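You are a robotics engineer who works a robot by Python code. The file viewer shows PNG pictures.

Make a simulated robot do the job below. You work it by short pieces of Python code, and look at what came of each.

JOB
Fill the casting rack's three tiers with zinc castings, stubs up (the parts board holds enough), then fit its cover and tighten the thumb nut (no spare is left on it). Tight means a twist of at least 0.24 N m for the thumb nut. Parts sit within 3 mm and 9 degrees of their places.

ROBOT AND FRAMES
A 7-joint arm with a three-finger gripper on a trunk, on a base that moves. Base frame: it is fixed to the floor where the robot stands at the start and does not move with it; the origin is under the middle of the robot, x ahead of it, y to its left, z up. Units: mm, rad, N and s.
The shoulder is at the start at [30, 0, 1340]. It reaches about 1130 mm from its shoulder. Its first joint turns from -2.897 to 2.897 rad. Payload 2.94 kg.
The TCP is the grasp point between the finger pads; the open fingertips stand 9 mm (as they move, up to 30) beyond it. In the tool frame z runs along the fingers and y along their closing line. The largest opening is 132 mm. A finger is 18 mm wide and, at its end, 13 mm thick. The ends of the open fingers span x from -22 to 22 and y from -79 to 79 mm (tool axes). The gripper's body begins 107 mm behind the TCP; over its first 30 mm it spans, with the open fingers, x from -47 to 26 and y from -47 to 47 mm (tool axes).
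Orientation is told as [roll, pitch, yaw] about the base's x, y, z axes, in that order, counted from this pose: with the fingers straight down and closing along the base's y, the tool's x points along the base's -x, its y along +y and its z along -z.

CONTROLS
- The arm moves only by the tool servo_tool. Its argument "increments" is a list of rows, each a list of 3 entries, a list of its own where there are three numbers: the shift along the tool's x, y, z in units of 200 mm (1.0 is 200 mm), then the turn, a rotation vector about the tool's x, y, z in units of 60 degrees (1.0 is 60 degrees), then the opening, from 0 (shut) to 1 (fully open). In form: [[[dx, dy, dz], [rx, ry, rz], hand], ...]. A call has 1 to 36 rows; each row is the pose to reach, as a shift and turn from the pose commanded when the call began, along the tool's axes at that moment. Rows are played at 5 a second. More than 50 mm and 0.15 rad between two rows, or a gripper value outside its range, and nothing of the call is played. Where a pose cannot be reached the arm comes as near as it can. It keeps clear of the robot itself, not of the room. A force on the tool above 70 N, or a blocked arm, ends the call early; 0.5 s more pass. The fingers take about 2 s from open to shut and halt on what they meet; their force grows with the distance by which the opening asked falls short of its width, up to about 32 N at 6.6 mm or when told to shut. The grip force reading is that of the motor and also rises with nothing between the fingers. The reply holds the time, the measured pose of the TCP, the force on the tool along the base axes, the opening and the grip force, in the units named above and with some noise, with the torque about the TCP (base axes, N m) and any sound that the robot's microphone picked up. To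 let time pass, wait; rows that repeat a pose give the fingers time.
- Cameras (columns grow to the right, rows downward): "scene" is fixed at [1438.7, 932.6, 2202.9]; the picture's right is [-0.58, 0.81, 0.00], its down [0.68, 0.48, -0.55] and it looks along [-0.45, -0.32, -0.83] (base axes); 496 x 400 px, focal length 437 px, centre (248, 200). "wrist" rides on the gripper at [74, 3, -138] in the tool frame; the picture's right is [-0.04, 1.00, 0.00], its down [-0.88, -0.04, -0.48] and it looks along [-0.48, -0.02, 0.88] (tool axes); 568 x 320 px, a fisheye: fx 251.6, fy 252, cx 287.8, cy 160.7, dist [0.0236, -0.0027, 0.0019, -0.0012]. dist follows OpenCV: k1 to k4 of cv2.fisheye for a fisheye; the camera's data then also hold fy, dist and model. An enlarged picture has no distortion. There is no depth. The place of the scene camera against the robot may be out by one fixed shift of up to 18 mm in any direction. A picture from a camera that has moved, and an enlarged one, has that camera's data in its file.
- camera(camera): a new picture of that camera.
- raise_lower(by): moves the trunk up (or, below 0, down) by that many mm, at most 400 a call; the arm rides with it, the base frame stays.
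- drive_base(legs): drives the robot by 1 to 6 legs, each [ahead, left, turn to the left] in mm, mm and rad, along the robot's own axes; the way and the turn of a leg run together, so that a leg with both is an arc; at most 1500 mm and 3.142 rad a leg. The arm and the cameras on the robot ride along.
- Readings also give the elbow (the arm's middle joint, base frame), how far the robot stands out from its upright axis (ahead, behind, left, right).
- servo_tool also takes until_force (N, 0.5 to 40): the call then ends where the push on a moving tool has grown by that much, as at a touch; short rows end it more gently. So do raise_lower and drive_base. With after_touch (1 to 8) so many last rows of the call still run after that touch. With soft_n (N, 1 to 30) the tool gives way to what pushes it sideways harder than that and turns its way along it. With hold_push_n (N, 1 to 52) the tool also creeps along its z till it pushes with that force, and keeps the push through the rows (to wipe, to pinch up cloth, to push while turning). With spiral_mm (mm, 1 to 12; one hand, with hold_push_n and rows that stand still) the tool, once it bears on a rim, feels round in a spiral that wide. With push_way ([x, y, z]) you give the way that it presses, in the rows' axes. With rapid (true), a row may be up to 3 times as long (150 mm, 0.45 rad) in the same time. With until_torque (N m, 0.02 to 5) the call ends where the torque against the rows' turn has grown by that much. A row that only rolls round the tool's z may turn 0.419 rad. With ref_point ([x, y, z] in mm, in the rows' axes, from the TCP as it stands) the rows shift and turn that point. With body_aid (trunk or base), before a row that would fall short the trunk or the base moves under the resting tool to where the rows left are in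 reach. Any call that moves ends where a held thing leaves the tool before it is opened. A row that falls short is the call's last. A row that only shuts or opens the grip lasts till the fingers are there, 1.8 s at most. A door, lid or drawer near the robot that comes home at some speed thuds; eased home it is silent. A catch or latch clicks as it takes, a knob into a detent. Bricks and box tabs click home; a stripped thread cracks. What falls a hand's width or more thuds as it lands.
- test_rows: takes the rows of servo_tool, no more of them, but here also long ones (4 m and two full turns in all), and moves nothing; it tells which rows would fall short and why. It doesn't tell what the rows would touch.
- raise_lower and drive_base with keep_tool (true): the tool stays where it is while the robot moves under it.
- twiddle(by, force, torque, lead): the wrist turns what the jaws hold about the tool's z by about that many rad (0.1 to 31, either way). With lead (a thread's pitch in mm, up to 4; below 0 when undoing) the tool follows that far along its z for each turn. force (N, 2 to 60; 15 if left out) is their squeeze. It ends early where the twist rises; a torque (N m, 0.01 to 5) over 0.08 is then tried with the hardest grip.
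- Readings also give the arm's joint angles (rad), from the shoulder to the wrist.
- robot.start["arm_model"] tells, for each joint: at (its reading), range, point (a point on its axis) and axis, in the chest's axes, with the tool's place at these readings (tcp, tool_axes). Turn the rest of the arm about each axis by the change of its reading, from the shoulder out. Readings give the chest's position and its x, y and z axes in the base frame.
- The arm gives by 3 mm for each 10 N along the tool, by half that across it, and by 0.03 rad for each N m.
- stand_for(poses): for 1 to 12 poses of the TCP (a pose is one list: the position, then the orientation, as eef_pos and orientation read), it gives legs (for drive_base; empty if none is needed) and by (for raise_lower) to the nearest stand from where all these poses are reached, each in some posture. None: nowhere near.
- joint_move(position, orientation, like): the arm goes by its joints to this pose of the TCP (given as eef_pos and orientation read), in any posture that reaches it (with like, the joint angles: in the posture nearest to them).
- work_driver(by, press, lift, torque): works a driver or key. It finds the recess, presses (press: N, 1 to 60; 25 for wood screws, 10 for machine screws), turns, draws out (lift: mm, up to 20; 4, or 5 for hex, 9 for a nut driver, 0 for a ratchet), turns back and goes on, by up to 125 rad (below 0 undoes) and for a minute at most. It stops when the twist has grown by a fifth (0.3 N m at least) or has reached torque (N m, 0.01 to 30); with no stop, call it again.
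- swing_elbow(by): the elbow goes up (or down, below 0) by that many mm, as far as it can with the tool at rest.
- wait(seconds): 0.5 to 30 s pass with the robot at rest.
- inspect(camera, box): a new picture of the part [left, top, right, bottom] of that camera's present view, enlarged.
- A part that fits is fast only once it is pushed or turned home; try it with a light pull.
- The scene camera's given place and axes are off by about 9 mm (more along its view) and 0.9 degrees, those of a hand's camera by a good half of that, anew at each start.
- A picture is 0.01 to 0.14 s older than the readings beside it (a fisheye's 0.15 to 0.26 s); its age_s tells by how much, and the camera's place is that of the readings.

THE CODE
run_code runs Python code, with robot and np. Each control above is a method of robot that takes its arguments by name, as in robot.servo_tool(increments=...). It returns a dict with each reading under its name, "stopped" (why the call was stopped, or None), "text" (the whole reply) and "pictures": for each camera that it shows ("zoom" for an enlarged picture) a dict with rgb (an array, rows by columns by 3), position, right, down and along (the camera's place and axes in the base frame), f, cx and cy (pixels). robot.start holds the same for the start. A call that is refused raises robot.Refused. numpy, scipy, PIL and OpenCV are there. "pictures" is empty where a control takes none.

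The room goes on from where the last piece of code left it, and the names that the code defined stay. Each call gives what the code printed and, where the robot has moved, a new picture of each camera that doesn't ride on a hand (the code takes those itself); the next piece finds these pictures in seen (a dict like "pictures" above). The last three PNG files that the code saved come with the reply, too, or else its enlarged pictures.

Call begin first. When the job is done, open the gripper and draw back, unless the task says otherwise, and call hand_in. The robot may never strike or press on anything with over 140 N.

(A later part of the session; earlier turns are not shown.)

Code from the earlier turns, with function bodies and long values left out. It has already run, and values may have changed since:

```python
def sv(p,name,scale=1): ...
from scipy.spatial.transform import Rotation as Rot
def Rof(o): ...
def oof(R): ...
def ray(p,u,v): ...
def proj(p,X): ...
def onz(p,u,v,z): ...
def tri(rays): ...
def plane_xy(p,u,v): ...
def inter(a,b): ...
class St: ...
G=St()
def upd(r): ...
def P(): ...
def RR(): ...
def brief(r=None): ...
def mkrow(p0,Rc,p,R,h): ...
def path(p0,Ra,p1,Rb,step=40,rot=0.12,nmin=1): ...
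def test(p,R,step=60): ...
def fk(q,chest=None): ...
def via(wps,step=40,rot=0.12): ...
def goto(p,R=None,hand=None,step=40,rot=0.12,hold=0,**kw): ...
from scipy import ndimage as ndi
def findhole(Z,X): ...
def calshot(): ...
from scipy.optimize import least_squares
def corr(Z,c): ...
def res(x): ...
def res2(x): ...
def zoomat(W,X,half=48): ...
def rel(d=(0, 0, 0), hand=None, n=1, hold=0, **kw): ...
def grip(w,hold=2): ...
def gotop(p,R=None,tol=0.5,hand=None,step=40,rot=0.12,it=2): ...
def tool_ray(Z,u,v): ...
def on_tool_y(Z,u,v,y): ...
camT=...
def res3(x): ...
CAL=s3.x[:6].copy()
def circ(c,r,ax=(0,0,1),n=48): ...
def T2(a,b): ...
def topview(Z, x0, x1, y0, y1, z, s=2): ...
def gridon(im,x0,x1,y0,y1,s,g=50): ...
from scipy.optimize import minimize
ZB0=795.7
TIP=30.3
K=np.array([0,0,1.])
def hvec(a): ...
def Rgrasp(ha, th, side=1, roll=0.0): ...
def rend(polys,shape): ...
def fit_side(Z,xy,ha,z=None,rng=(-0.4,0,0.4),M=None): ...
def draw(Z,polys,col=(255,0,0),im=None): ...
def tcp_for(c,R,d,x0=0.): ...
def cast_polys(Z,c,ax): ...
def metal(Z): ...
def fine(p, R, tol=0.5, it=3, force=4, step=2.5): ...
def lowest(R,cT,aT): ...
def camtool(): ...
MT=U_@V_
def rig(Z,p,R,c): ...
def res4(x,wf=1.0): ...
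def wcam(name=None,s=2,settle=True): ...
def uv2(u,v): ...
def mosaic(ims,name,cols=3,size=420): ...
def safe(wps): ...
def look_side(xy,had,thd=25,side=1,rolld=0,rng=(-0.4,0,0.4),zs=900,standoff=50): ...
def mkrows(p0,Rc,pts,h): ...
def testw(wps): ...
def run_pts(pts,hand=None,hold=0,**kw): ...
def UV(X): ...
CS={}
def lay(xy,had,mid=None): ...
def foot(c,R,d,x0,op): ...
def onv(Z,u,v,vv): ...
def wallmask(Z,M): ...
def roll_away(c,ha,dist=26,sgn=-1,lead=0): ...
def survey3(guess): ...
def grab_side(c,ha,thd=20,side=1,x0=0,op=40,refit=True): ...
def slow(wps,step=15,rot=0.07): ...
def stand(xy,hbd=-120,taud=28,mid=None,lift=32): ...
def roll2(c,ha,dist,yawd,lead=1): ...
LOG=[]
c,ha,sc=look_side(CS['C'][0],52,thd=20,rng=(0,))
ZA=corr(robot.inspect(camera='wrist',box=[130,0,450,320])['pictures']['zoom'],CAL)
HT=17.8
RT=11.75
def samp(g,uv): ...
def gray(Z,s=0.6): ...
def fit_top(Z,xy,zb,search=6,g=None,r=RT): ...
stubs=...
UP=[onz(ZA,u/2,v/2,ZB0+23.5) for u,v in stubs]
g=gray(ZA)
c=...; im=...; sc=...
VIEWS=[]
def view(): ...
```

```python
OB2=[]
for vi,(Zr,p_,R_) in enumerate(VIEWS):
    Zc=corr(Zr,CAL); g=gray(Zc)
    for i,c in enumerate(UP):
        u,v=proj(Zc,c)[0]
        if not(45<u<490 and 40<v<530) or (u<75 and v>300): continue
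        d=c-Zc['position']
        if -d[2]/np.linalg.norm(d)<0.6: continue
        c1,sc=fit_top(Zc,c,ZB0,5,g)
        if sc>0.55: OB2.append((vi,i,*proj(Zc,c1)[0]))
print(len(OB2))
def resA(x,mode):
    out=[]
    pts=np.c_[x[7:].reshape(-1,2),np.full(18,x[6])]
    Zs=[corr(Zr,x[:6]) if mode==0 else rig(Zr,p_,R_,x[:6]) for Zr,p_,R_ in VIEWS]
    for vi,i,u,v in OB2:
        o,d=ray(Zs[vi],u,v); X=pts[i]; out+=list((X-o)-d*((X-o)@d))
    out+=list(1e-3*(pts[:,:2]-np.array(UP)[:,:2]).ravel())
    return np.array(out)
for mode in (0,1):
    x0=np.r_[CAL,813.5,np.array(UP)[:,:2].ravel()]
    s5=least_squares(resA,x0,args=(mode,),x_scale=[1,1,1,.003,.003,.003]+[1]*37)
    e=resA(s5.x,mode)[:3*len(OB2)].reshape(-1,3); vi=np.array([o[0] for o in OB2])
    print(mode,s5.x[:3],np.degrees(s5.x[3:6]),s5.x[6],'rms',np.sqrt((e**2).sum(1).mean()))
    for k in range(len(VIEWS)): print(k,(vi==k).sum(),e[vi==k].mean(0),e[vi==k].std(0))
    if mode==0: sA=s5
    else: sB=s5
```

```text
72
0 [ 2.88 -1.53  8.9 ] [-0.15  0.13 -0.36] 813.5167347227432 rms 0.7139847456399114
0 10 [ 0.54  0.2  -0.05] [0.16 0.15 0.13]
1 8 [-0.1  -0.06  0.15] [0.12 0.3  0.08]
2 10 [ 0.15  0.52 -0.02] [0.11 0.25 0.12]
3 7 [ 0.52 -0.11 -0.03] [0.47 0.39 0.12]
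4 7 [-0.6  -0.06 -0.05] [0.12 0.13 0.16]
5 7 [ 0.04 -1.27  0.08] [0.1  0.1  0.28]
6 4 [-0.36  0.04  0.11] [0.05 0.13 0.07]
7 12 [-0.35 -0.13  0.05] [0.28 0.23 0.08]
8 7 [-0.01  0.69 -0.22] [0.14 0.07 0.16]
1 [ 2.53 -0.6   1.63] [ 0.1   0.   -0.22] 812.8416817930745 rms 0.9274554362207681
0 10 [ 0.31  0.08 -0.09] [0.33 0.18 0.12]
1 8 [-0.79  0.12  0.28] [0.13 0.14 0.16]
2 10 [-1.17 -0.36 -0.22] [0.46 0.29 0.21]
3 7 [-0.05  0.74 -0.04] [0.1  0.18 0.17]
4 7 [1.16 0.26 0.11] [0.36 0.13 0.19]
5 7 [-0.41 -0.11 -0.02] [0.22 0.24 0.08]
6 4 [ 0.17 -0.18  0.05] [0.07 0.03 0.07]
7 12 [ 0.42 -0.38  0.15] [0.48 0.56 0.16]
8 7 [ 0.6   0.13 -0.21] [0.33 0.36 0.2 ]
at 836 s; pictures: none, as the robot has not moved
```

```python
nV=len(VIEWS)
def resF(x):
    pts=np.c_[x[6*nV:].reshape(-1,2),np.full(18,813.5)]
    Zs=[corr(corr(VIEWS[k][0],CAL),x[6*k:6*k+6]) for k in range(nV)]
    out=[]
    for vi,i,u,v in OB2: out+=list(proj(Zs[vi],pts[i])[0]-[u,v])
    out+=list(0.02*x[:6*nV].reshape(-1,6)[:,:3].ravel())
    out+=list(1e-3*(pts[:,:2]-np.array(UP)[:,:2]).ravel())
    return np.array(out)
sF=least_squares(resF,np.r_[np.zeros(6*nV),np.array(UP)[:,:2].ravel()],x_scale=[1,1,1,.003,.003,.003]*nV+[1]*36)
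print('px rms',np.sqrt((resF(sF.x)[:2*len(OB2)]**2).mean()))
MTs=[];PTs=[]
for k in range(nV):
    Zr,p_,R_=VIEWS[k]; Zt=corr(corr(Zr,CAL),sF.x[6*k:6*k+6]); Mt=np.stack([Zt['right'],Zt['down'],Zt['along']],1); Mg=np.stack([Zr['right'],Zr['down'],Zr['along']],1)
    print(k,'vs given',Mg.T@(Zt['position']-Zr['position']),np.degrees(Rot.from_matrix(Mg.T@Mt).as_rotvec()),' vs eef',R_.T@(Zt['position']-p_),np.degrees(Rot.from_matrix(MT.T@R_.T@Mt).as_rotvec()))
print(CAL[:3],np.degrees(CAL[3:]))
print(camT['position']+MT@CAL[:3])
```

```text
px rms 0.08648199671688363
0 vs given [ 0.13 -1.13 14.98] [ 0.05  0.6  -0.98]  vs eef [  67.19    3.53 -123.67] [-0.02  0.48 -0.99]
1 vs given [ 0.8  -0.04 14.44] [ 0.06  0.69 -1.02]  vs eef [  66.17    2.94 -124.8 ] [-0.07  0.68 -0.87]
2 vs given [ 2.35 -2.19 15.72] [ 0.27  0.43 -1.06]  vs eef [  71.18    4.47 -122.81] [ 0.08  0.47 -0.99]
3 vs given [ 2.09 -2.48 16.36] [ 0.11  0.35 -1.  ]  vs eef [  68.65    6.68 -124.42] [ 0.08  0.43 -1.01]
4 vs given [ 2.76 -1.99 15.22] [ 0.03  0.72 -1.02]  vs eef [  67.76    3.91 -123.28] [-0.04  0.73 -0.96]
5 vs given [ 3.12 -2.36 14.99] [ 0.14 -0.24 -1.05]  vs eef [  69.03    7.34 -122.59] [ 0.09 -0.04 -1.09]
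6 vs given [-0.48 -1.14 15.47] [ 0.13  0.8  -0.66]  vs eef [  68.71    2.97 -123.91] [-0.02  0.96 -0.61]
7 vs given [ 2.63 -0.3  17.03] [ 0.27  0.09 -1.26]  vs eef [  66.68    6.83 -121.97] [ 0.19  0.1  -1.17]
8 vs given [ 2.13 -2.18 14.23] [ 0.25  0.29 -1.  ]  vs eef [  70.06    6.48 -123.87] [ 0.05  0.26 -1.06]
[ 0.86 -3.07 15.2 ] [0.04 0.33 0.18]
[  67.98    4.98 -123.62]
at 836 s; pictures: none, as the robot has not moved
```

```python
safe([([560,400,1000],Rof([0,0,-0.7])),([600,600,1090],Rof([0,0,0]))])
upd(robot.drive_base(legs=[[32,57,0]])); print(G.r['robot x, y, heading'],G.r['chest position'])
upd(robot.raise_lower(by=70,keep_tool=True)); print(G.r['chest position'])
safe([([760,800,1100],Rof([0,0,0.27])),([880,945,1080],Rof([0,0,0.27]))]); brief()
WA=wcam('b.png'); ZA=zoomat(WA,[902,952,880],75); sv(ZA,'a.png',2)
```

```text
[130.3, 744.2, -0.004] [135.6, 743.8, 1150.5]
[137.6, 744.3, 1217.9]
t 846.3 p [879.5, 944.5, 1080.1] o [-0.004, 0.0, 0.274] F [0.6, -0.9, 0.1] T [0.0, -0.01, 0.01] w 131.8 gf 0.1 q [-0.278, 0.651, 0.318, 1.035, -0.002, 1.131, 0.0]
at 847 s; pictures: scene, b.png, a.png
```

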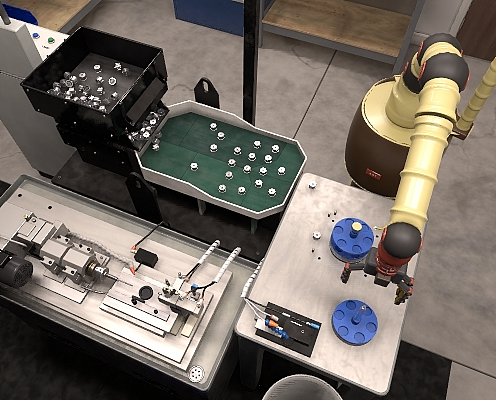

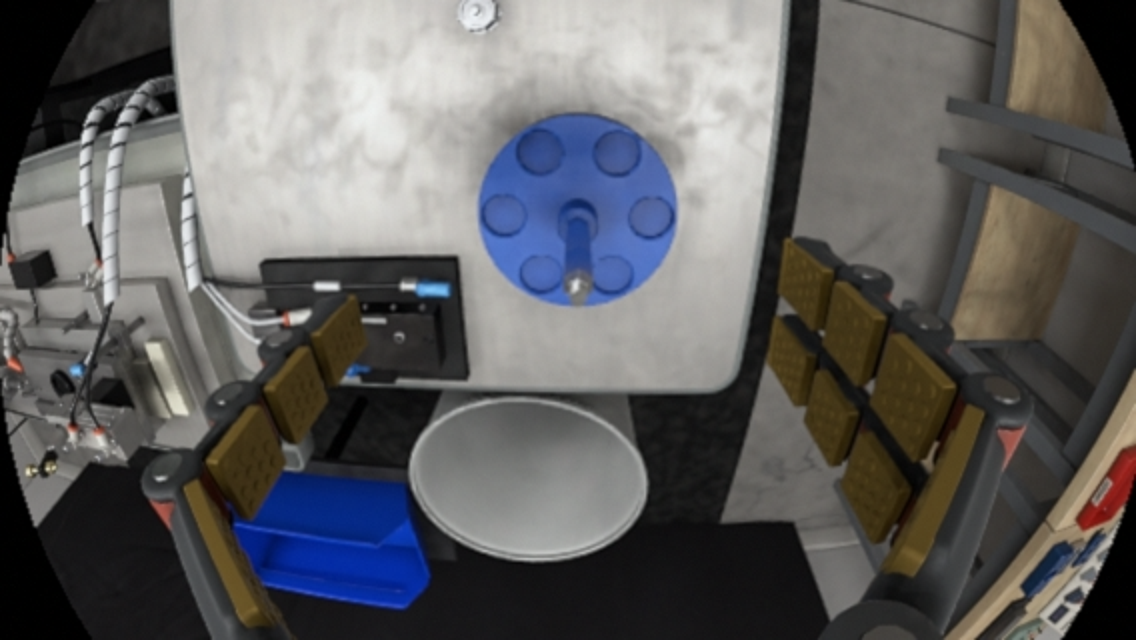

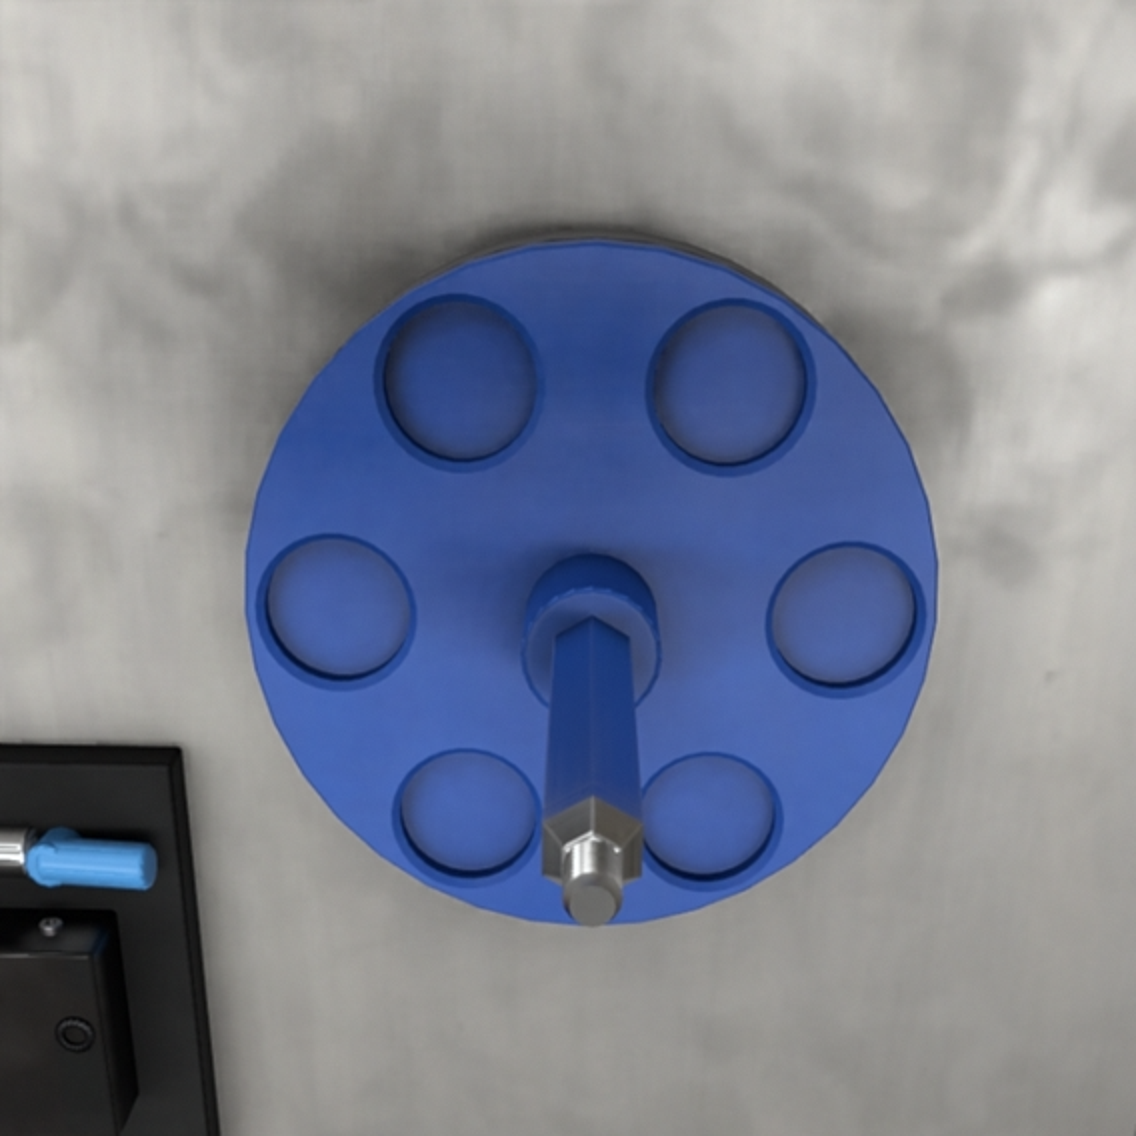

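```python
G.hand=0.8
safe([([800,990,1080],Rof([0,0,0])),([800,1000,990],Rof([0,-0.55,-0.35]))]); brief()
WB=wcam('b.png'); ZB=zoomat(WB,[902,952,930],105); sv(ZB,'a.png',2)
```

```text
t 849.4 p [801.9, 1001.7, 987.8] o [-0.001, -0.543, -0.353] F [0.4, -0.1, -0.6] T [0.01, -0.01, -0.01] w 105.6 gf 0.0 q [-0.545, 0.297, 0.777, 1.34, -0.895, 0.543, 1.635]
at 850 s; pictures: scene, b.png, a.png
```

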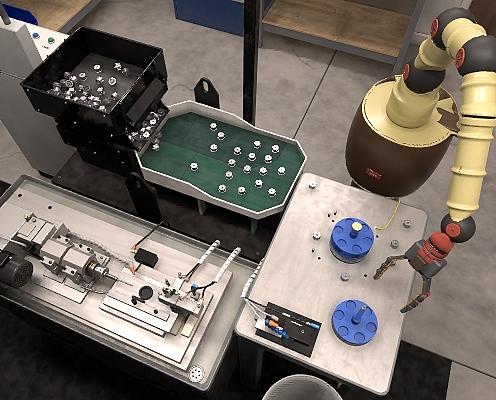

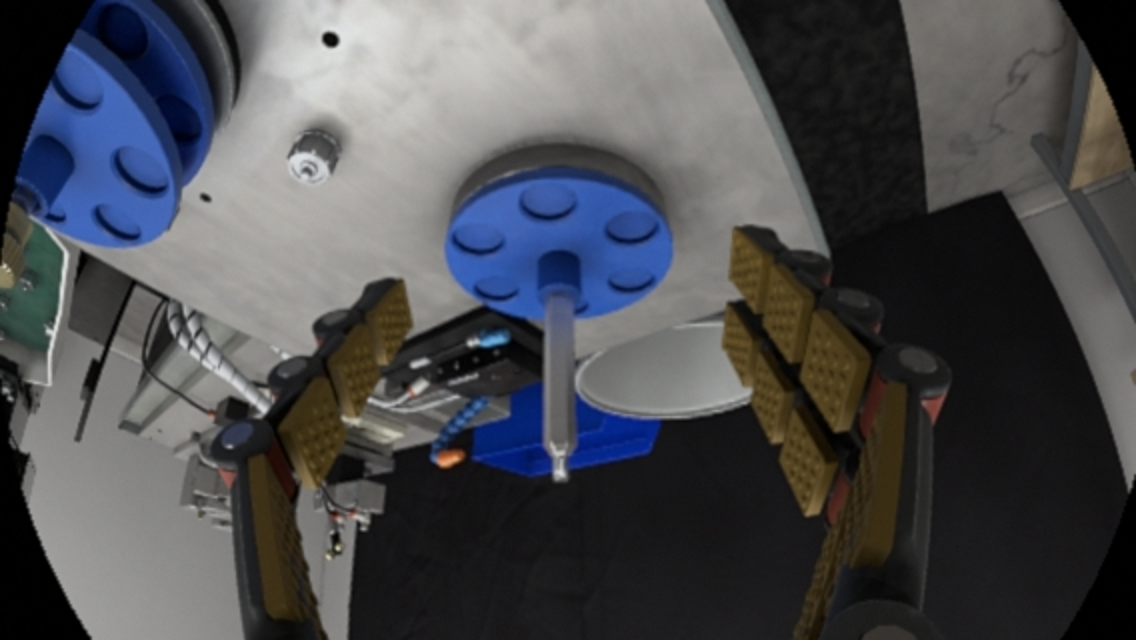

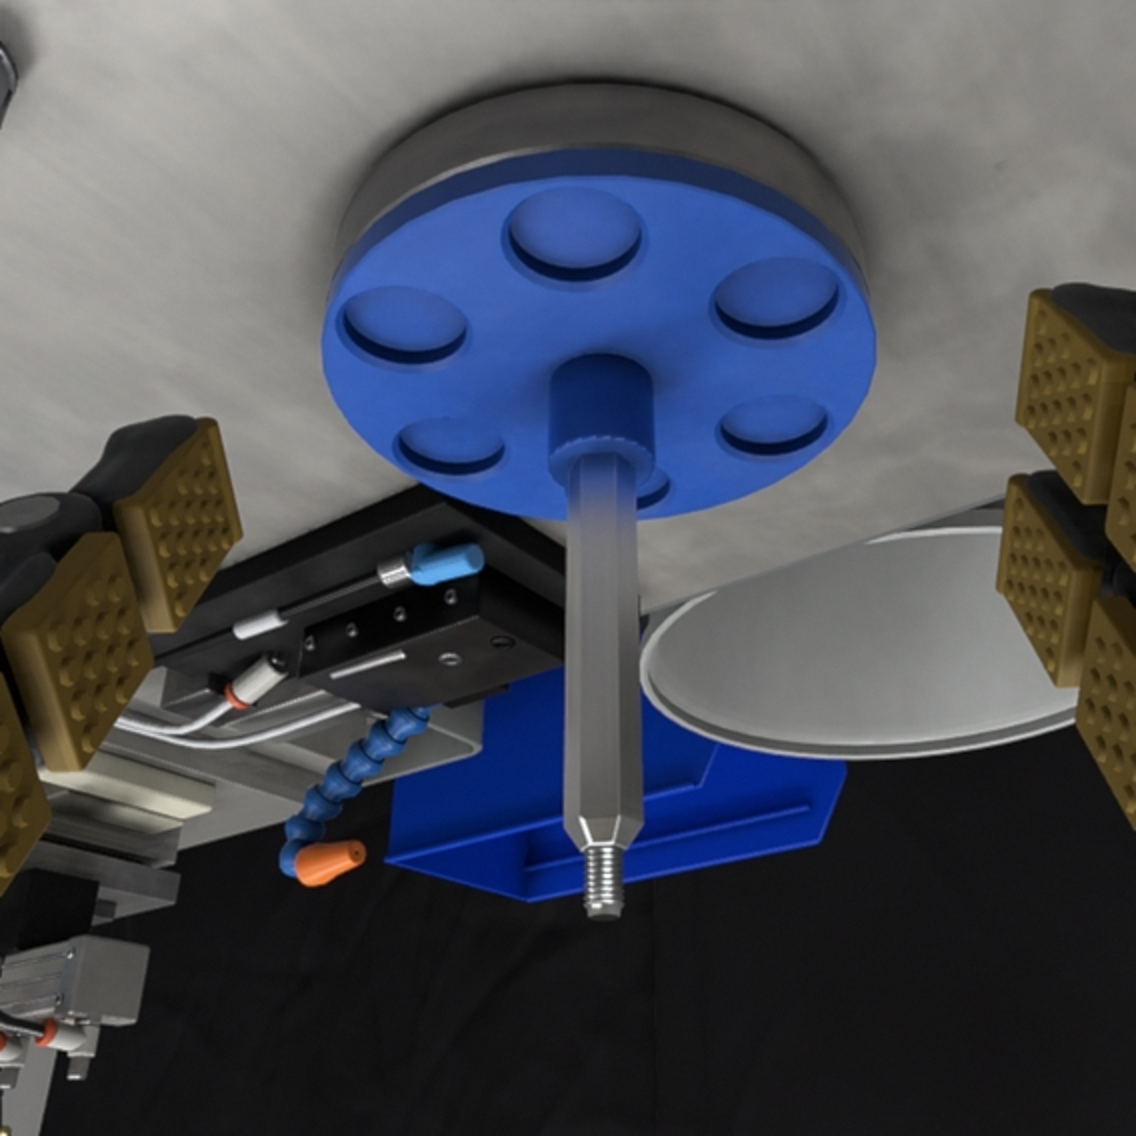

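```python
for n,a,b in [('stud top',(592,902),(603,913)),('p0',(731,388),(575,238)),('p1',(459,384),(405,330)),('p2',(847,621),(776,302)),('p3',(336,613),(451,448)),('p4',(709,822),(774,428))]:
    X,e=T2(a,b); print(n,X,np.round(e[0],2))
def axis_z(Z,u,v,cxy,r):
    # height at which the ray meets the near side of a cylinder of radius r round cxy
    o,d=ray(Z,u/2,v/2); a=d[:2]@d[:2]; b=2*d[:2]@(o[:2]-cxy); c=(o[:2]-cxy)@(o[:2]-cxy)-r*r
    t=(-b-np.sqrt(max(b*b-4*a*c,0)))/(2*a); return (o+t*d)[2]
pk=[onz(ZA,u/2,v/2,877) for u,v in [(731,388),(459,384),(847,621),(336,613),(709,822),(468,819)]]
cx=np.mean(pk,0); print(cx,[np.linalg.norm(p-cx).round(1) for p in pk],[np.degrees(np.arctan2(*(p-cx)[[1,0]])).round(1) for p in pk])
def dia(Z,a,b,z): return np.linalg.norm(onz(Z,a[0]/2,a[1]/2,z)-onz(Z,b[0]/2,b[1]/2,z))
print('plate',dia(ZA,(245,590),(939,590),877),'pocket',dia(ZA,(646,385),(817,385),877),dia(ZA,(654,385),(807,385),875),'hub',dia(ZA,(521,650),(662,650),905),'hex af',dia(ZA,(543,850),(642,850),988),'stud',dia(ZA,(562,890),(623,890),1004))
cb=onz(ZB,575/2,238/2,877)-(pk[0]-cx)
for n,u,v,r in [('base bottom',600,84,70),('plate bottom',600,149,70),('plate top',600,176,70),('hub bottom',601,354,13),('hub top',601,436,13),('hex top',603,818,7.5),('cone top',603,846,4.3),('stud top',603,907,4)]:
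    print(n,axis_z(ZB,u,v,cb[:2],r))
```

```text
stud top [ 901.83  955.23 1007.05] 0.85
p0 [854.6  971.21 881.66] 0.78
p1 [865.38 923.38 881.77] 1.13
p2 [ 890.69 1004.25  882.06] 0.37
p3 [912.27 908.47 881.04] 1.02
p4 [937.46 989.62 882.05] 0.64
[902.31 956.18 877.  ] [np.float64(49.8), np.float64(50.0), np.float64(50.0), np.float64(49.9), np.float64(50.0), np.float64(49.8)] [np.float64(162.5), np.float64(-137.5), np.float64(102.2), np.float64(-77.7), np.float64(42.6), np.float64(-17.6)]
plate 134.67852883674902 pocket 31.39128662954809 28.259602610548455 hub 25.43779143292289 hex af 13.656961268860586 stud 7.882204466127714
base bottom 853.3605030247734
plate bottom 872.6359104225343
plate top 880.2049508656492
hub bottom 879.2255118122549
hub top 902.9489630939979
hex top 989.7753147129355
cone top 994.375131031281
stud top 1005.9741903334078
at 850 s; pictures: none, as the robot has not moved
```

```python
TM=dict(ring=49.3,ro=15.5,ri=14.0,ch=1.5,plate=66.4)
def tier_edges(c,ang,tm=None,n=40,skip=()):
    tm=tm or TM; a=np.linspace(0,2*np.pi,n,endpoint=False); N=np.c_[np.cos(a),np.sin(a),0*a]; E=[];D=[]
    for k in range(6):
        if k in skip: continue
        pc=c+tm['ring']*hvec(ang+k*np.pi/3)
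        E+=[pc+tm['ro']*N,pc+tm['ri']*N-K*tm['ch']]; D+=[N,N]
    a=np.linspace(0,2*np.pi,120,endpoint=False); N=np.c_[np.cos(a),np.sin(a),0*a]
    E.append(c+tm['plate']*N); D.append(N)
    return np.vstack(E),np.vstack(D)
def blueprep(Z,s):
    im=Z['rgb'].astype(np.float32)
    g=ndi.gaussian_filter(np.log(im.sum(2)+20),s)
    b=((im[...,2]-im[...,0])/(im.sum(2)+10)>0.12)
    return g,b.astype(np.float32)
def edge_score(Z,g,b,E,D,w):
    ui,uo=proj(Z,E-D*w),proj(Z,E+D*w)
    ins=(ui.min(1)>1)&(ui.max(1)<566)
    wt=samp(b,ui)*ins; wt[:-120]*=samp(b,uo)[:-120]
    return (wt*np.tanh(np.abs(samp(g,ui)-samp(g,uo))/0.15)).sum()/len(E)
def fit_tier(Z,c,ang,skip=(),fixang=False,zfix=False):
    px=np.linalg.norm(c-Z['position'])/Z['f']; x=np.zeros(4)
    o=c-Z['position']; o/=np.linalg.norm(o)
    def unp(x): return c+[x[0],x[1],0]+o*x[2]*3*(0 if zfix else 1),ang+(0 if fixang else x[3]/50)
    for w,stp in [(1.2,1.5),(max(0.35,0.9*px),0.4)]:
        g,b=blueprep(Z,max(0.6,0.6*w/px))
        def f(x):
            cc,aa=unp(x); return -edge_score(Z,g,b,*tier_edges(cc,aa,skip=skip),w)
        if w==1.2:
            x[:2]=min([(f(np.array([i,j,0,0])),i,j) for i in np.arange(-4,4.1,1) for j in np.arange(-4,4.1,1)])[1:]
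        else:
            x[:2]=min([(f(np.array([x[0]+i,x[1]+j,x[2],x[3]])),x[0]+i,x[1]+j) for i in np.arange(-1.2,1.3,0.3) for j in np.arange(-1.2,1.3,0.3)])[1:]
        s=minimize(f,x,method='Nelder-Mead',options=dict(initial_simplex=np.vstack([x,x+stp*np.eye(4)]),xatol=0.01,fatol=1e-5)); x=s.x
    cc,aa=unp(x); return cc,aa,-s.fun
def tier_polys(Z,c,ang):
    out=[proj(Z,circ(c,TM['plate'],n=64))]
    for k in range(6):
        pc=c+TM['ring']*hvec(ang+k*np.pi/3); out+=[proj(Z,circ(pc,TM['ro']))]
    return out
RK=np.array([901.8,955.5,881.]); RA=np.radians(42.4)
cA,aA,s1=fit_tier(ZA,RK,RA); cB,aB,s2=fit_tier(ZB,RK,RA); print(cA,np.degrees(aA),s1,cB,np.degrees(aB),s2)
g,b=blueprep(ZA,0.7)
def f(x):
    tm=dict(ring=49.3,ro=x[0],ri=x[1],ch=x[2],plate=x[3]); return -edge_score(ZA,g,b,*tier_edges(cA+x[4:7],aA+x[7]/50,tm),0.4)
x0=np.array([15.5,14,1.5,66.4,0,0,0,0]); s=minimize(f,x0,method='Nelder-Mead',options=dict(initial_simplex=np.vstack([x0,x0+0.3*np.eye(8)]),maxiter=2000)); print(s.x,s.fun)
sv(draw(ZA,tier_polys(ZA,cA,aA)),'a.png',2)
pc=cB+TM['ring']*hvec(aB+2*np.pi/3)
Zp=zoomat(WB,pc,30); sv(draw(Zp,[proj(Zp,circ(pc,15.5)),proj(Zp,circ(pc-1.5*K,14)),proj(Zp,circ(pc-4*K,14))]),'b.png',2)
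```

```text
[901.29 955.64 881.1 ] 42.30143027420746 0.7838106155395508 [903.36 956.36 880.97] 42.49920371826247 0.5718357563018799
[15.56 14.14  1.23 66.58  0.21  0.03 -0.66  0.  ] -0.7965036630630493
at 850 s; pictures: a.png, b.png
```

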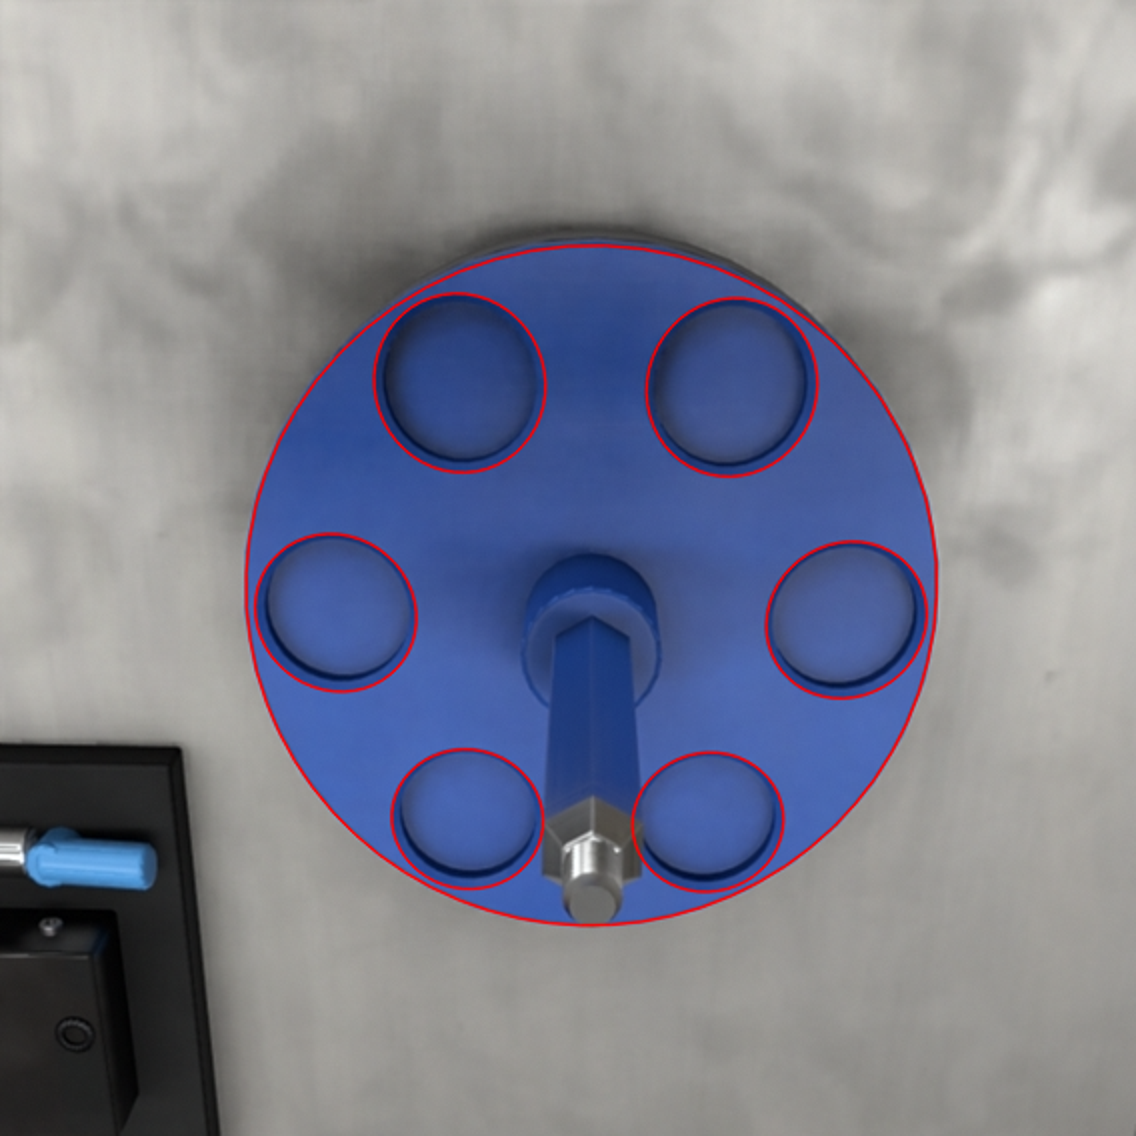

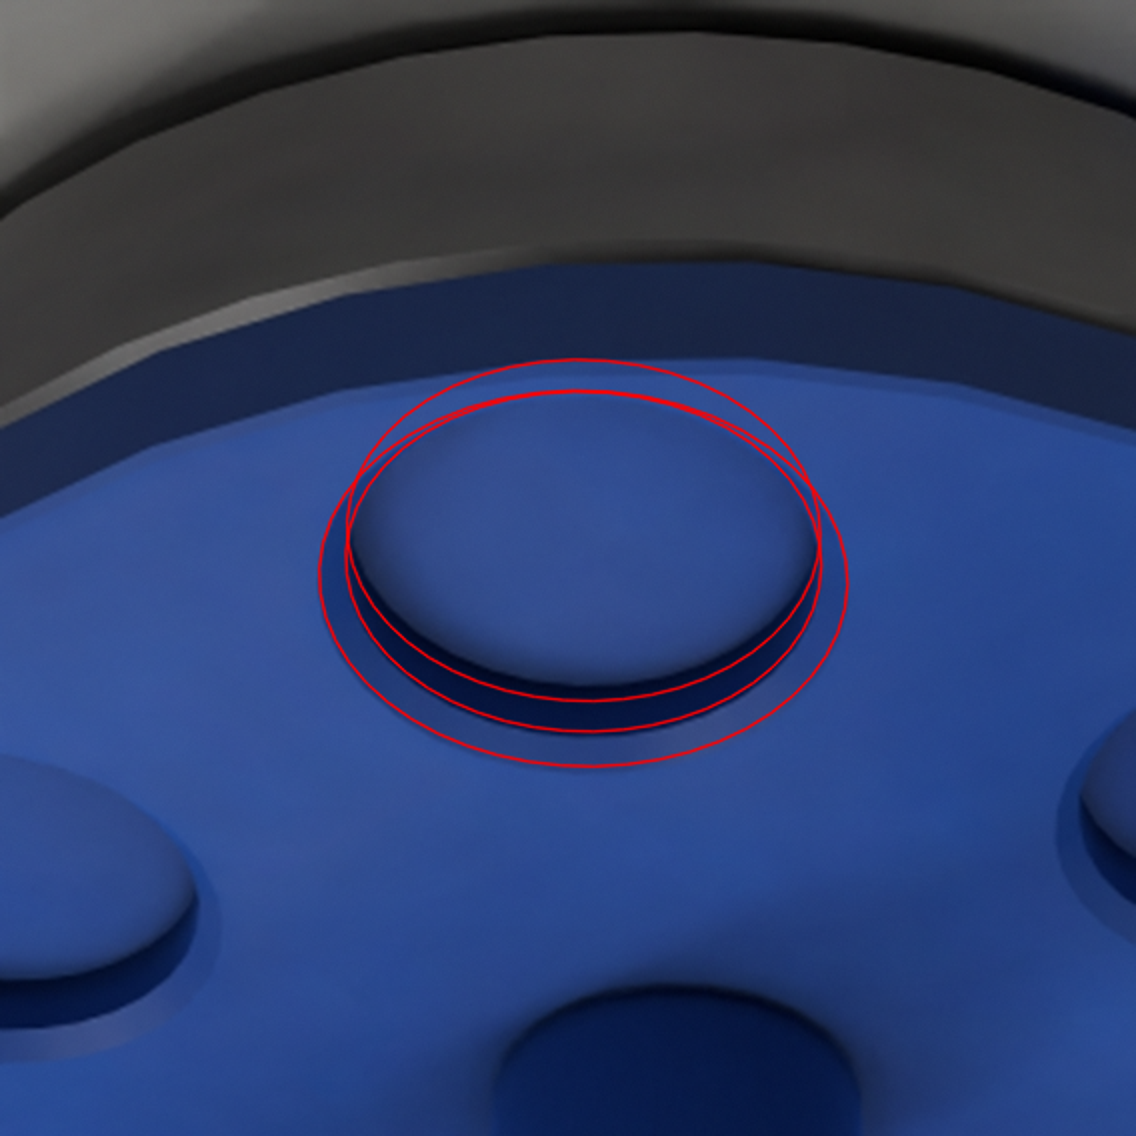

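```python
TM.update(ro=15.55,ri=14.1,ch=1.4)
RK=np.array([901.8,955.8,881.]); RA=np.radians(42.35)
def Ry(yaw): return Rof([0,0,yaw])
def curyaw():
    # continuous yaw from the joints (tool upright)
    q=G.r['joint angles']; y=G.r['orientation'][2]; est=-q[0]-q[6]
    return y+2*np.pi*np.round((est-y)/(2*np.pi))
def travel(wps,step=40,rot=0.13):
    # wps: list of (position, continuous yaw), tool upright
    out=[];p0=P();y0=curyaw()
    for p,y in wps:
        p=np.array(p,float); n=int(abs(y-y0)//2.0)+1
        for j in range(1,n+1): out.append((p0+(p-p0)*j/n,Ry(y0+(y-y0)*j/n)))
        p0,y0=p,y
    t=testw(out)
    if not t.startswith('every'): raise RuntimeError(t)
    r=run_pts(via(out,step,rot),hold=1)
    if r.get('stopped'): raise RuntimeError('stopped')
def toT(X): return G.Rt.T@(np.array(X)-G.Pt)
def frT(X): return G.Pt+G.Rt@np.array(X)
def inhand(W,zT,x0=(0,0.3)):
    c=frT([x0[0],x0[1],zT]); Z=zoomat(W,c,40); c1,sc=fit_top(Z,c,c[2]-HT,3)
    return toT(c1),sc,draw(Z,[proj(Z,circ(c1,RT))])
def pick_up(i,yaw,hb=6.8):
    c=UP[i].copy(); R=Ry(yaw); G.hand=42/132
    travel([([c[0],c[1],900],yaw),([c[0],c[1],ZB0+TIP+30],yaw)])
    W=wcam(); Z=zoomat(W,c,44); c,sc=fit_top(Z,c,ZB0,7); LOG.append(draw(Z,[proj(Z,circ(c,RT))]))
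    print('top',c,round(sc,2),'off',G.off)
    assert sc>0.45
    p=np.array([c[0],c[1],ZB0+TIP])+G.off
    gotop(p+[0,0,27],R,tol=0.8,it=1)
    if not fine(p+[0,0,4],R,tol=0.8,it=2,force=3,step=3): raise RuntimeError('blocked')
    r=rel([0,0,-8],n=8,until_force=2); zf=P()[2]+0.3*max(0,G.r['force'][2])
    if not r.get('stopped'): raise RuntimeError('no floor')
    rel([0,0,hb],n=3,hold=1); gotop([p[0],p[1],zf+hb],R,tol=0.6,it=2)
    W=wcam(); Z=zoomat(W,c,44); c1,sc=fit_top(Z,c,ZB0+(G.Pt[2]-(P()[2]-zf)-TIP-ZB0),3); e=toT(c1); print('floor',round(zf,1),'before close',e)
    if np.hypot(e[0],e[1])>1.5: rel(G.Rt@[e[0],e[1],0],hold=1)
    grip(31,1); grip(21,3); w=G.r['grip_width']; h=P()[2]-zf
    G.zT=TIP+h-HT
    rel([0,0,5],n=2); upd(robot.wait(seconds=1.5)); W=wcam(); G.cT,sc,im=inhand(W,G.zT); LOG.append(im)
    print('held',w,G.r['grip_width'],G.r['gripper_force'],'h',round(h,1),G.cT,round(sc,2))
    if not 25<G.r['grip_width']<29: raise RuntimeError('grip')
LOG=[]
safe([([800,950,1080],Rof([0,0,0]))])
travel([([620,560,1080],-0.3),([600,460,950],-0.5)])
pick_up(1,-0.5)
upd(robot.wait(seconds=8)); W=wcam(); print(inhand(W,G.zT)[:2]); brief()
mosaic(LOG,'a.png',2,600)
```

```text
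top [609.93 461.94 813.5 ] 0.84 off [-0.48 -1.23  0.75]
STOPPED: stopped in row 8: the force on the tool changed by as much as was asked; the commanded pose now lies on the row's line, as far along as the tool got
floor 824.7 before close [-0.35 -0.24 20.47]
held 27.1 27.1 24.6 h 8.6 [-0.82  0.53 21.08] 0.86
(array([-0.81,  0.53, 21.08]), np.float64(0.8600122928619385))
t 881.0 p [608.3, 458.8, 837.4] o [0.0, -0.007, -0.493] F [0.3, -0.4, -0.2] T [0.05, 0.04, 0.01] w 27.1 gf 24.6 q [0.565, 0.45, 0.712, 1.569, 0.005, 0.398, -0.08]
at 881 s; pictures: scene, a.png
```

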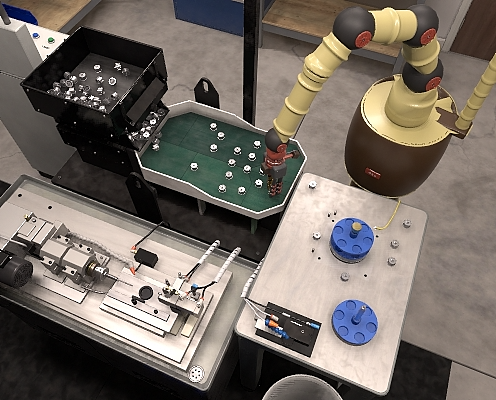

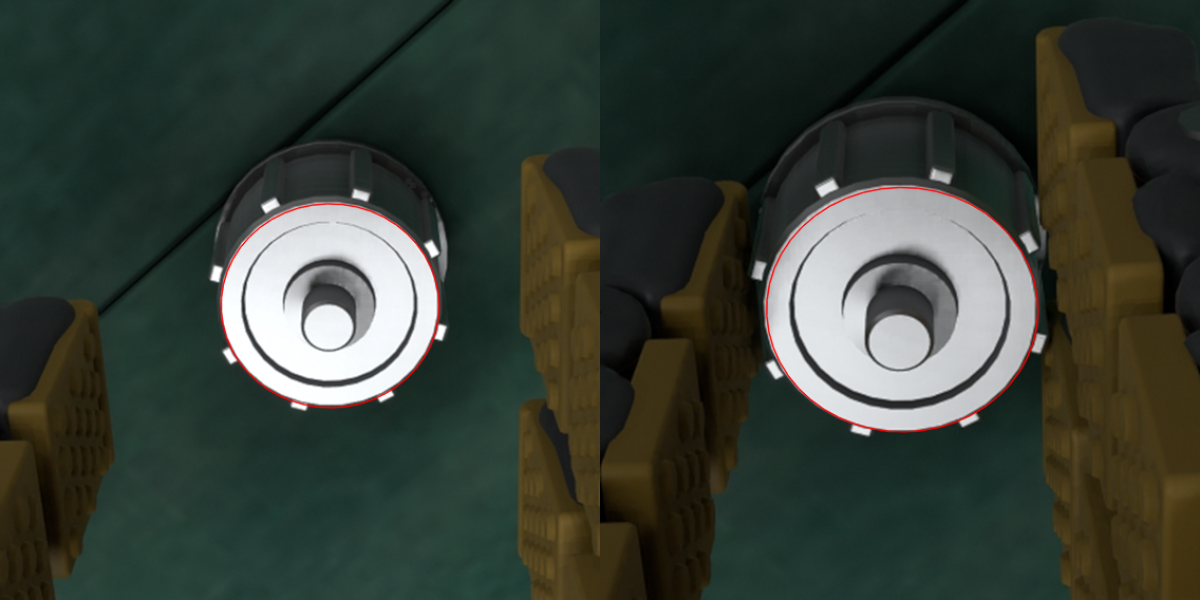

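```python
PD=5.3
def pocket(c,ang,k): return c+TM['ring']*hvec(ang+k*np.pi/3)
def pyaw(k,ang=None):
    al=np.degrees(RA)+60*k
    return np.radians(al-135) if k<5 else np.radians(al-360-55)
def measure(k,zt,ang,rk,log=True):
    W=wcam(); c0=np.array([rk[0],rk[1],zt]); pc=pocket(c0,ang,k)
    Z=zoomat(W,0.7*pc+0.3*c0,100); c,a,sc=fit_tier(Z,c0,ang,skip=range(k))
    pc=pocket(c,a,k); cb=frT(G.cT+[0,0,HT]); e=pc-cb
    if log: LOG.append(draw(Z,tier_polys(Z,c,a)+[proj(Z,circ(frT(G.cT),RT)),proj(Z,circ(cb,13.6))]))
    print('tier',c,round(np.degrees(a),2),round(sc,2),'err',e,'off',G.off)
    return e,sc,c,a
def carry(k,zt,ang,rk):
    pc=pocket(np.array([rk[0],rk[1],zt]),ang,k); y=pyaw(k); y0=curyaw(); p=P(); zb=G.cT[2]+HT
    travel([([p[0],p[1],900],y0)],step=25)
    travel([([680,560,1000],y0),([830,790,1062],(y0+y)/2),([pc[0],pc[1],1062],y)])
    gotop([pc[0],pc[1],1058],Ry(y),tol=1.5,it=1)
    r=run_pts(via([([pc[0],pc[1],zt+zb+25],Ry(y))],20),None,1,until_force=5)
    if r.get('stopped'): raise RuntimeError('touch on the way down')
    gotop([pc[0],pc[1],zt+zb+9],Ry(y),tol=1,it=1)
LOG=[]
carry(0,881,RA,RK); brief()
W=wcam(); cT,sc,im=inhand(W,G.zT); print(cT,sc); G.cT=cT
e,sc,c,a=measure(0,881,RA,RK)
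mosaic(LOG,'a.png',1,1000)
```

```text
t 895.0 p [937.3, 987.7, 929.4] o [-0.001, -0.001, -1.616] F [-0.2, 0.7, 0.3] T [0.01, -0.01, -0.01] w 27.1 gf 24.2 q [-0.307, 1.038, 0.246, 0.761, 0.002, 1.089, 1.918]
[-0.31  0.18 21.07] 0.7954611778259277
tier [904.14 955.83 878.18] 42.4 0.53 err [  2.3    0.17 -10.97] off [-0.81 -1.61  1.49]
at 896 s; pictures: scene, a.png
```

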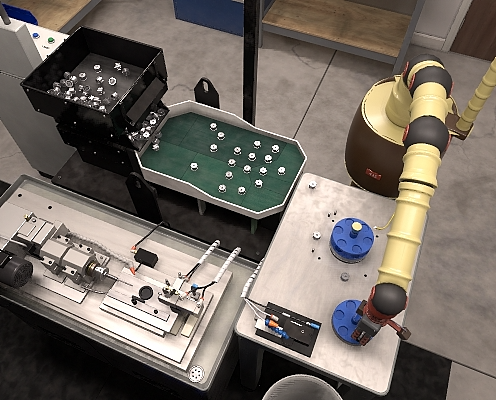

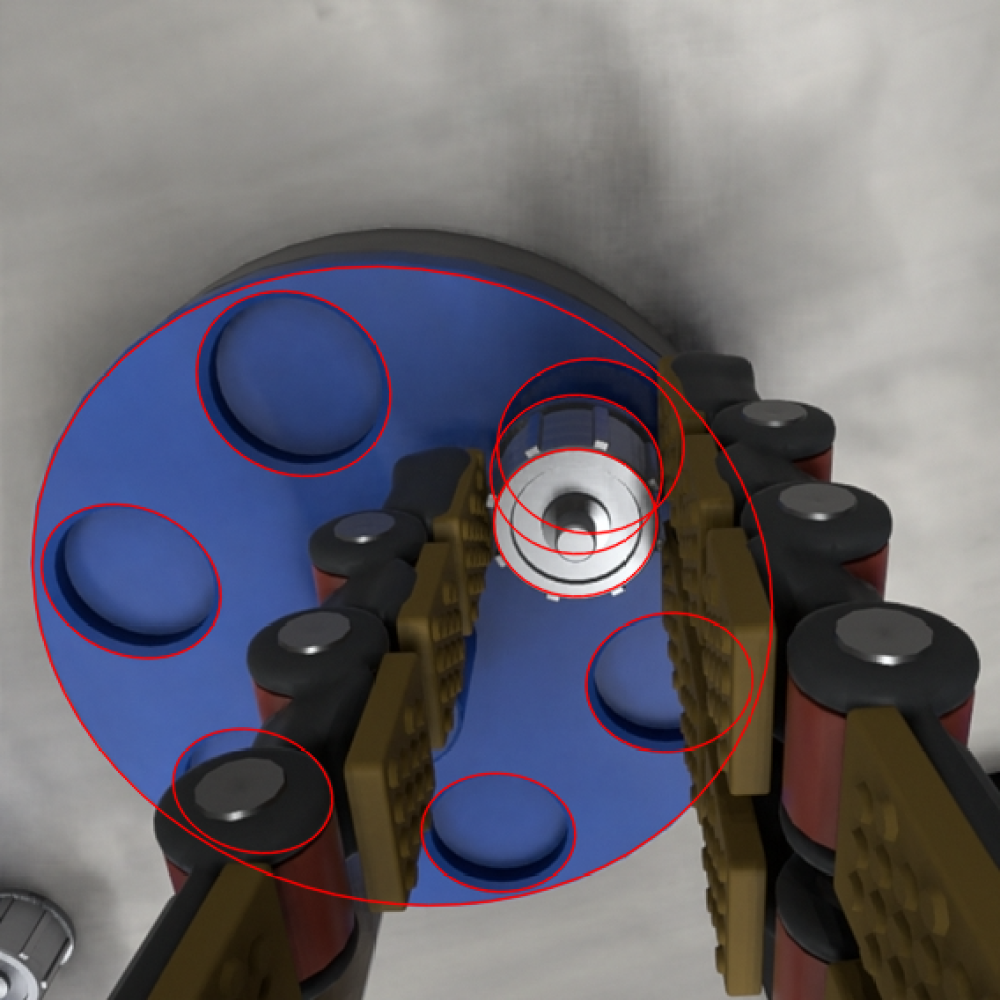

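```python
LOG=[]
run_pts(via([(P()+[e[0],e[1],e[2]+4],Ry(pyaw(0)))],3),None,1,until_force=3)
e,sc,c,a=measure(0,881,RA,RK)
W=wcam(); pc=pocket(c,a,0); Z=zoomat(W,frT(G.cT+[0,0,12]),36)
sv(draw(Z,[proj(Z,circ(pc,15.55)),proj(Z,circ(frT(G.cT),RT)),proj(Z,circ(frT(G.cT+[0,0,HT]),13.6)),proj(Z,circ(frT(G.cT+[0,0,-5.7]),2.5))]),'a.png',2); sv(Z,'b.png',2)
```

```text
tier [905.25 956.67 877.02] 42.33 0.53 err [ 1.39 -0.77 -4.93] off [ 0.21 -1.11  1.98]
at 898 s; pictures: scene, a.png, b.png
```

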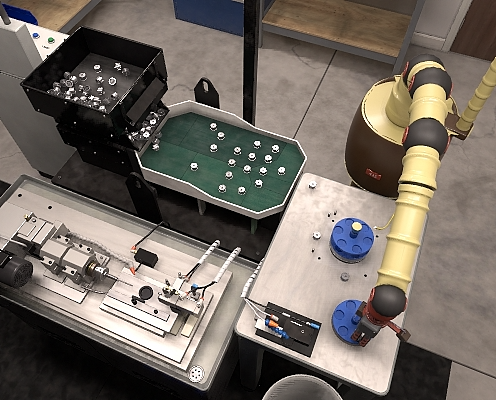

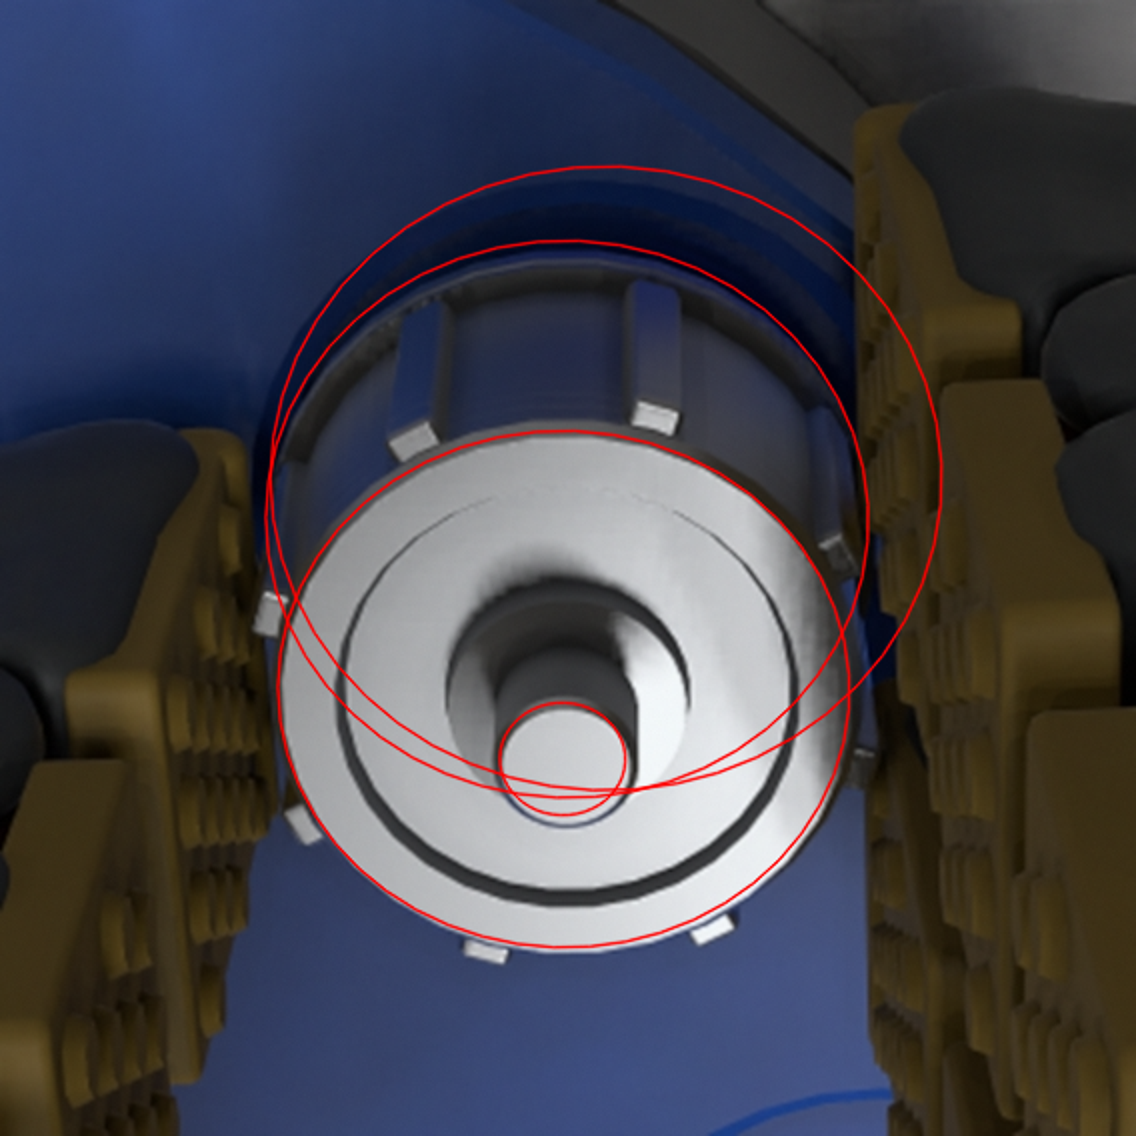

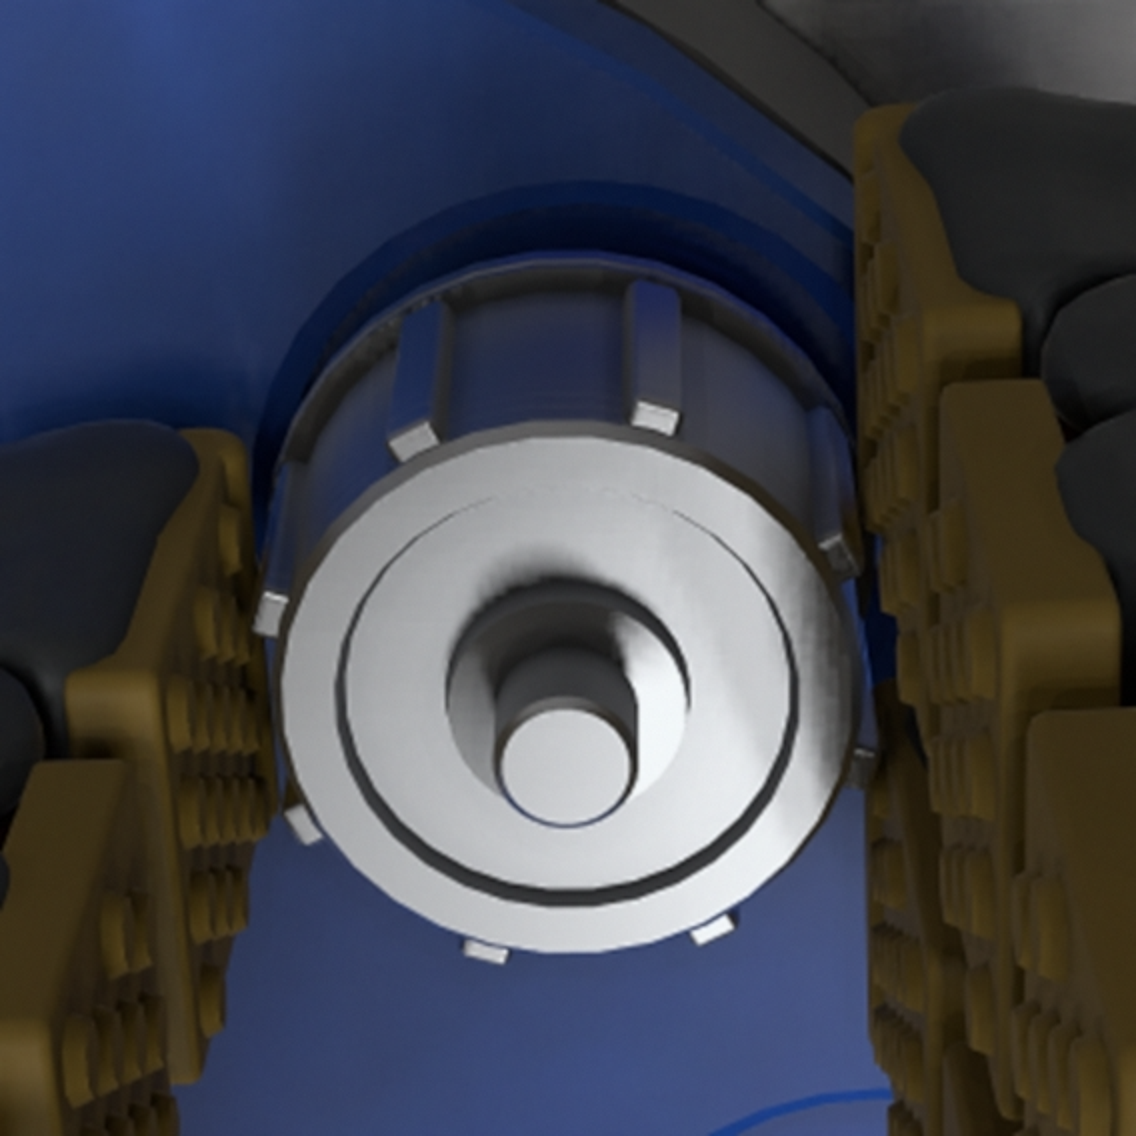

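```python
L0=LOG[-1]
for j in range(2):
    e,sc,c,a=measure(0,881,RA,RK); brief(); print(G.Pt)
W=wcam(); pc=pocket(c,a,0); Z=zoomat(W,frT(G.cT+[0,0,12]),36)
LOG.append(draw(Z,[proj(Z,circ(pc,15.55)),proj(Z,circ(frT(G.cT),RT)),proj(Z,circ(frT(G.cT+[0,0,HT]),13.6))]))
mosaic(LOG,'a.png',2,700)
```

```text
tier [904.45 956.19 877.52] 42.3 0.53 err [ 0.93 -1.01 -4.62] off [ 0.14 -1.14  2.  ]
t 898.6 p [940.0, 989.7, 923.0] o [0.001, -0.001, -1.616] F [0.2, -0.2, 0.0] T [0.03, -0.02, 0.03] w 27.1 gf 24.4 q [-0.309, 1.054, 0.243, 0.75, 0.0, 1.089, 1.92]
[939.86 990.84 921.  ]
tier [904.46 956.17 877.48] 42.3 0.53 err [ 0.93 -1.03 -4.66] off [ 0.14 -1.14  2.  ]
t 899.1 p [940.0, 989.7, 923.0] o [0.001, -0.001, -1.616] F [0.0, -0.2, -0.9] T [0.0, -0.01, 0.0] w 27.1 gf 24.3 q [-0.309, 1.054, 0.243, 0.75, 0.0, 1.089, 1.92]
[939.86 990.84 921.  ]
at 900 s; pictures: scene, a.png
```

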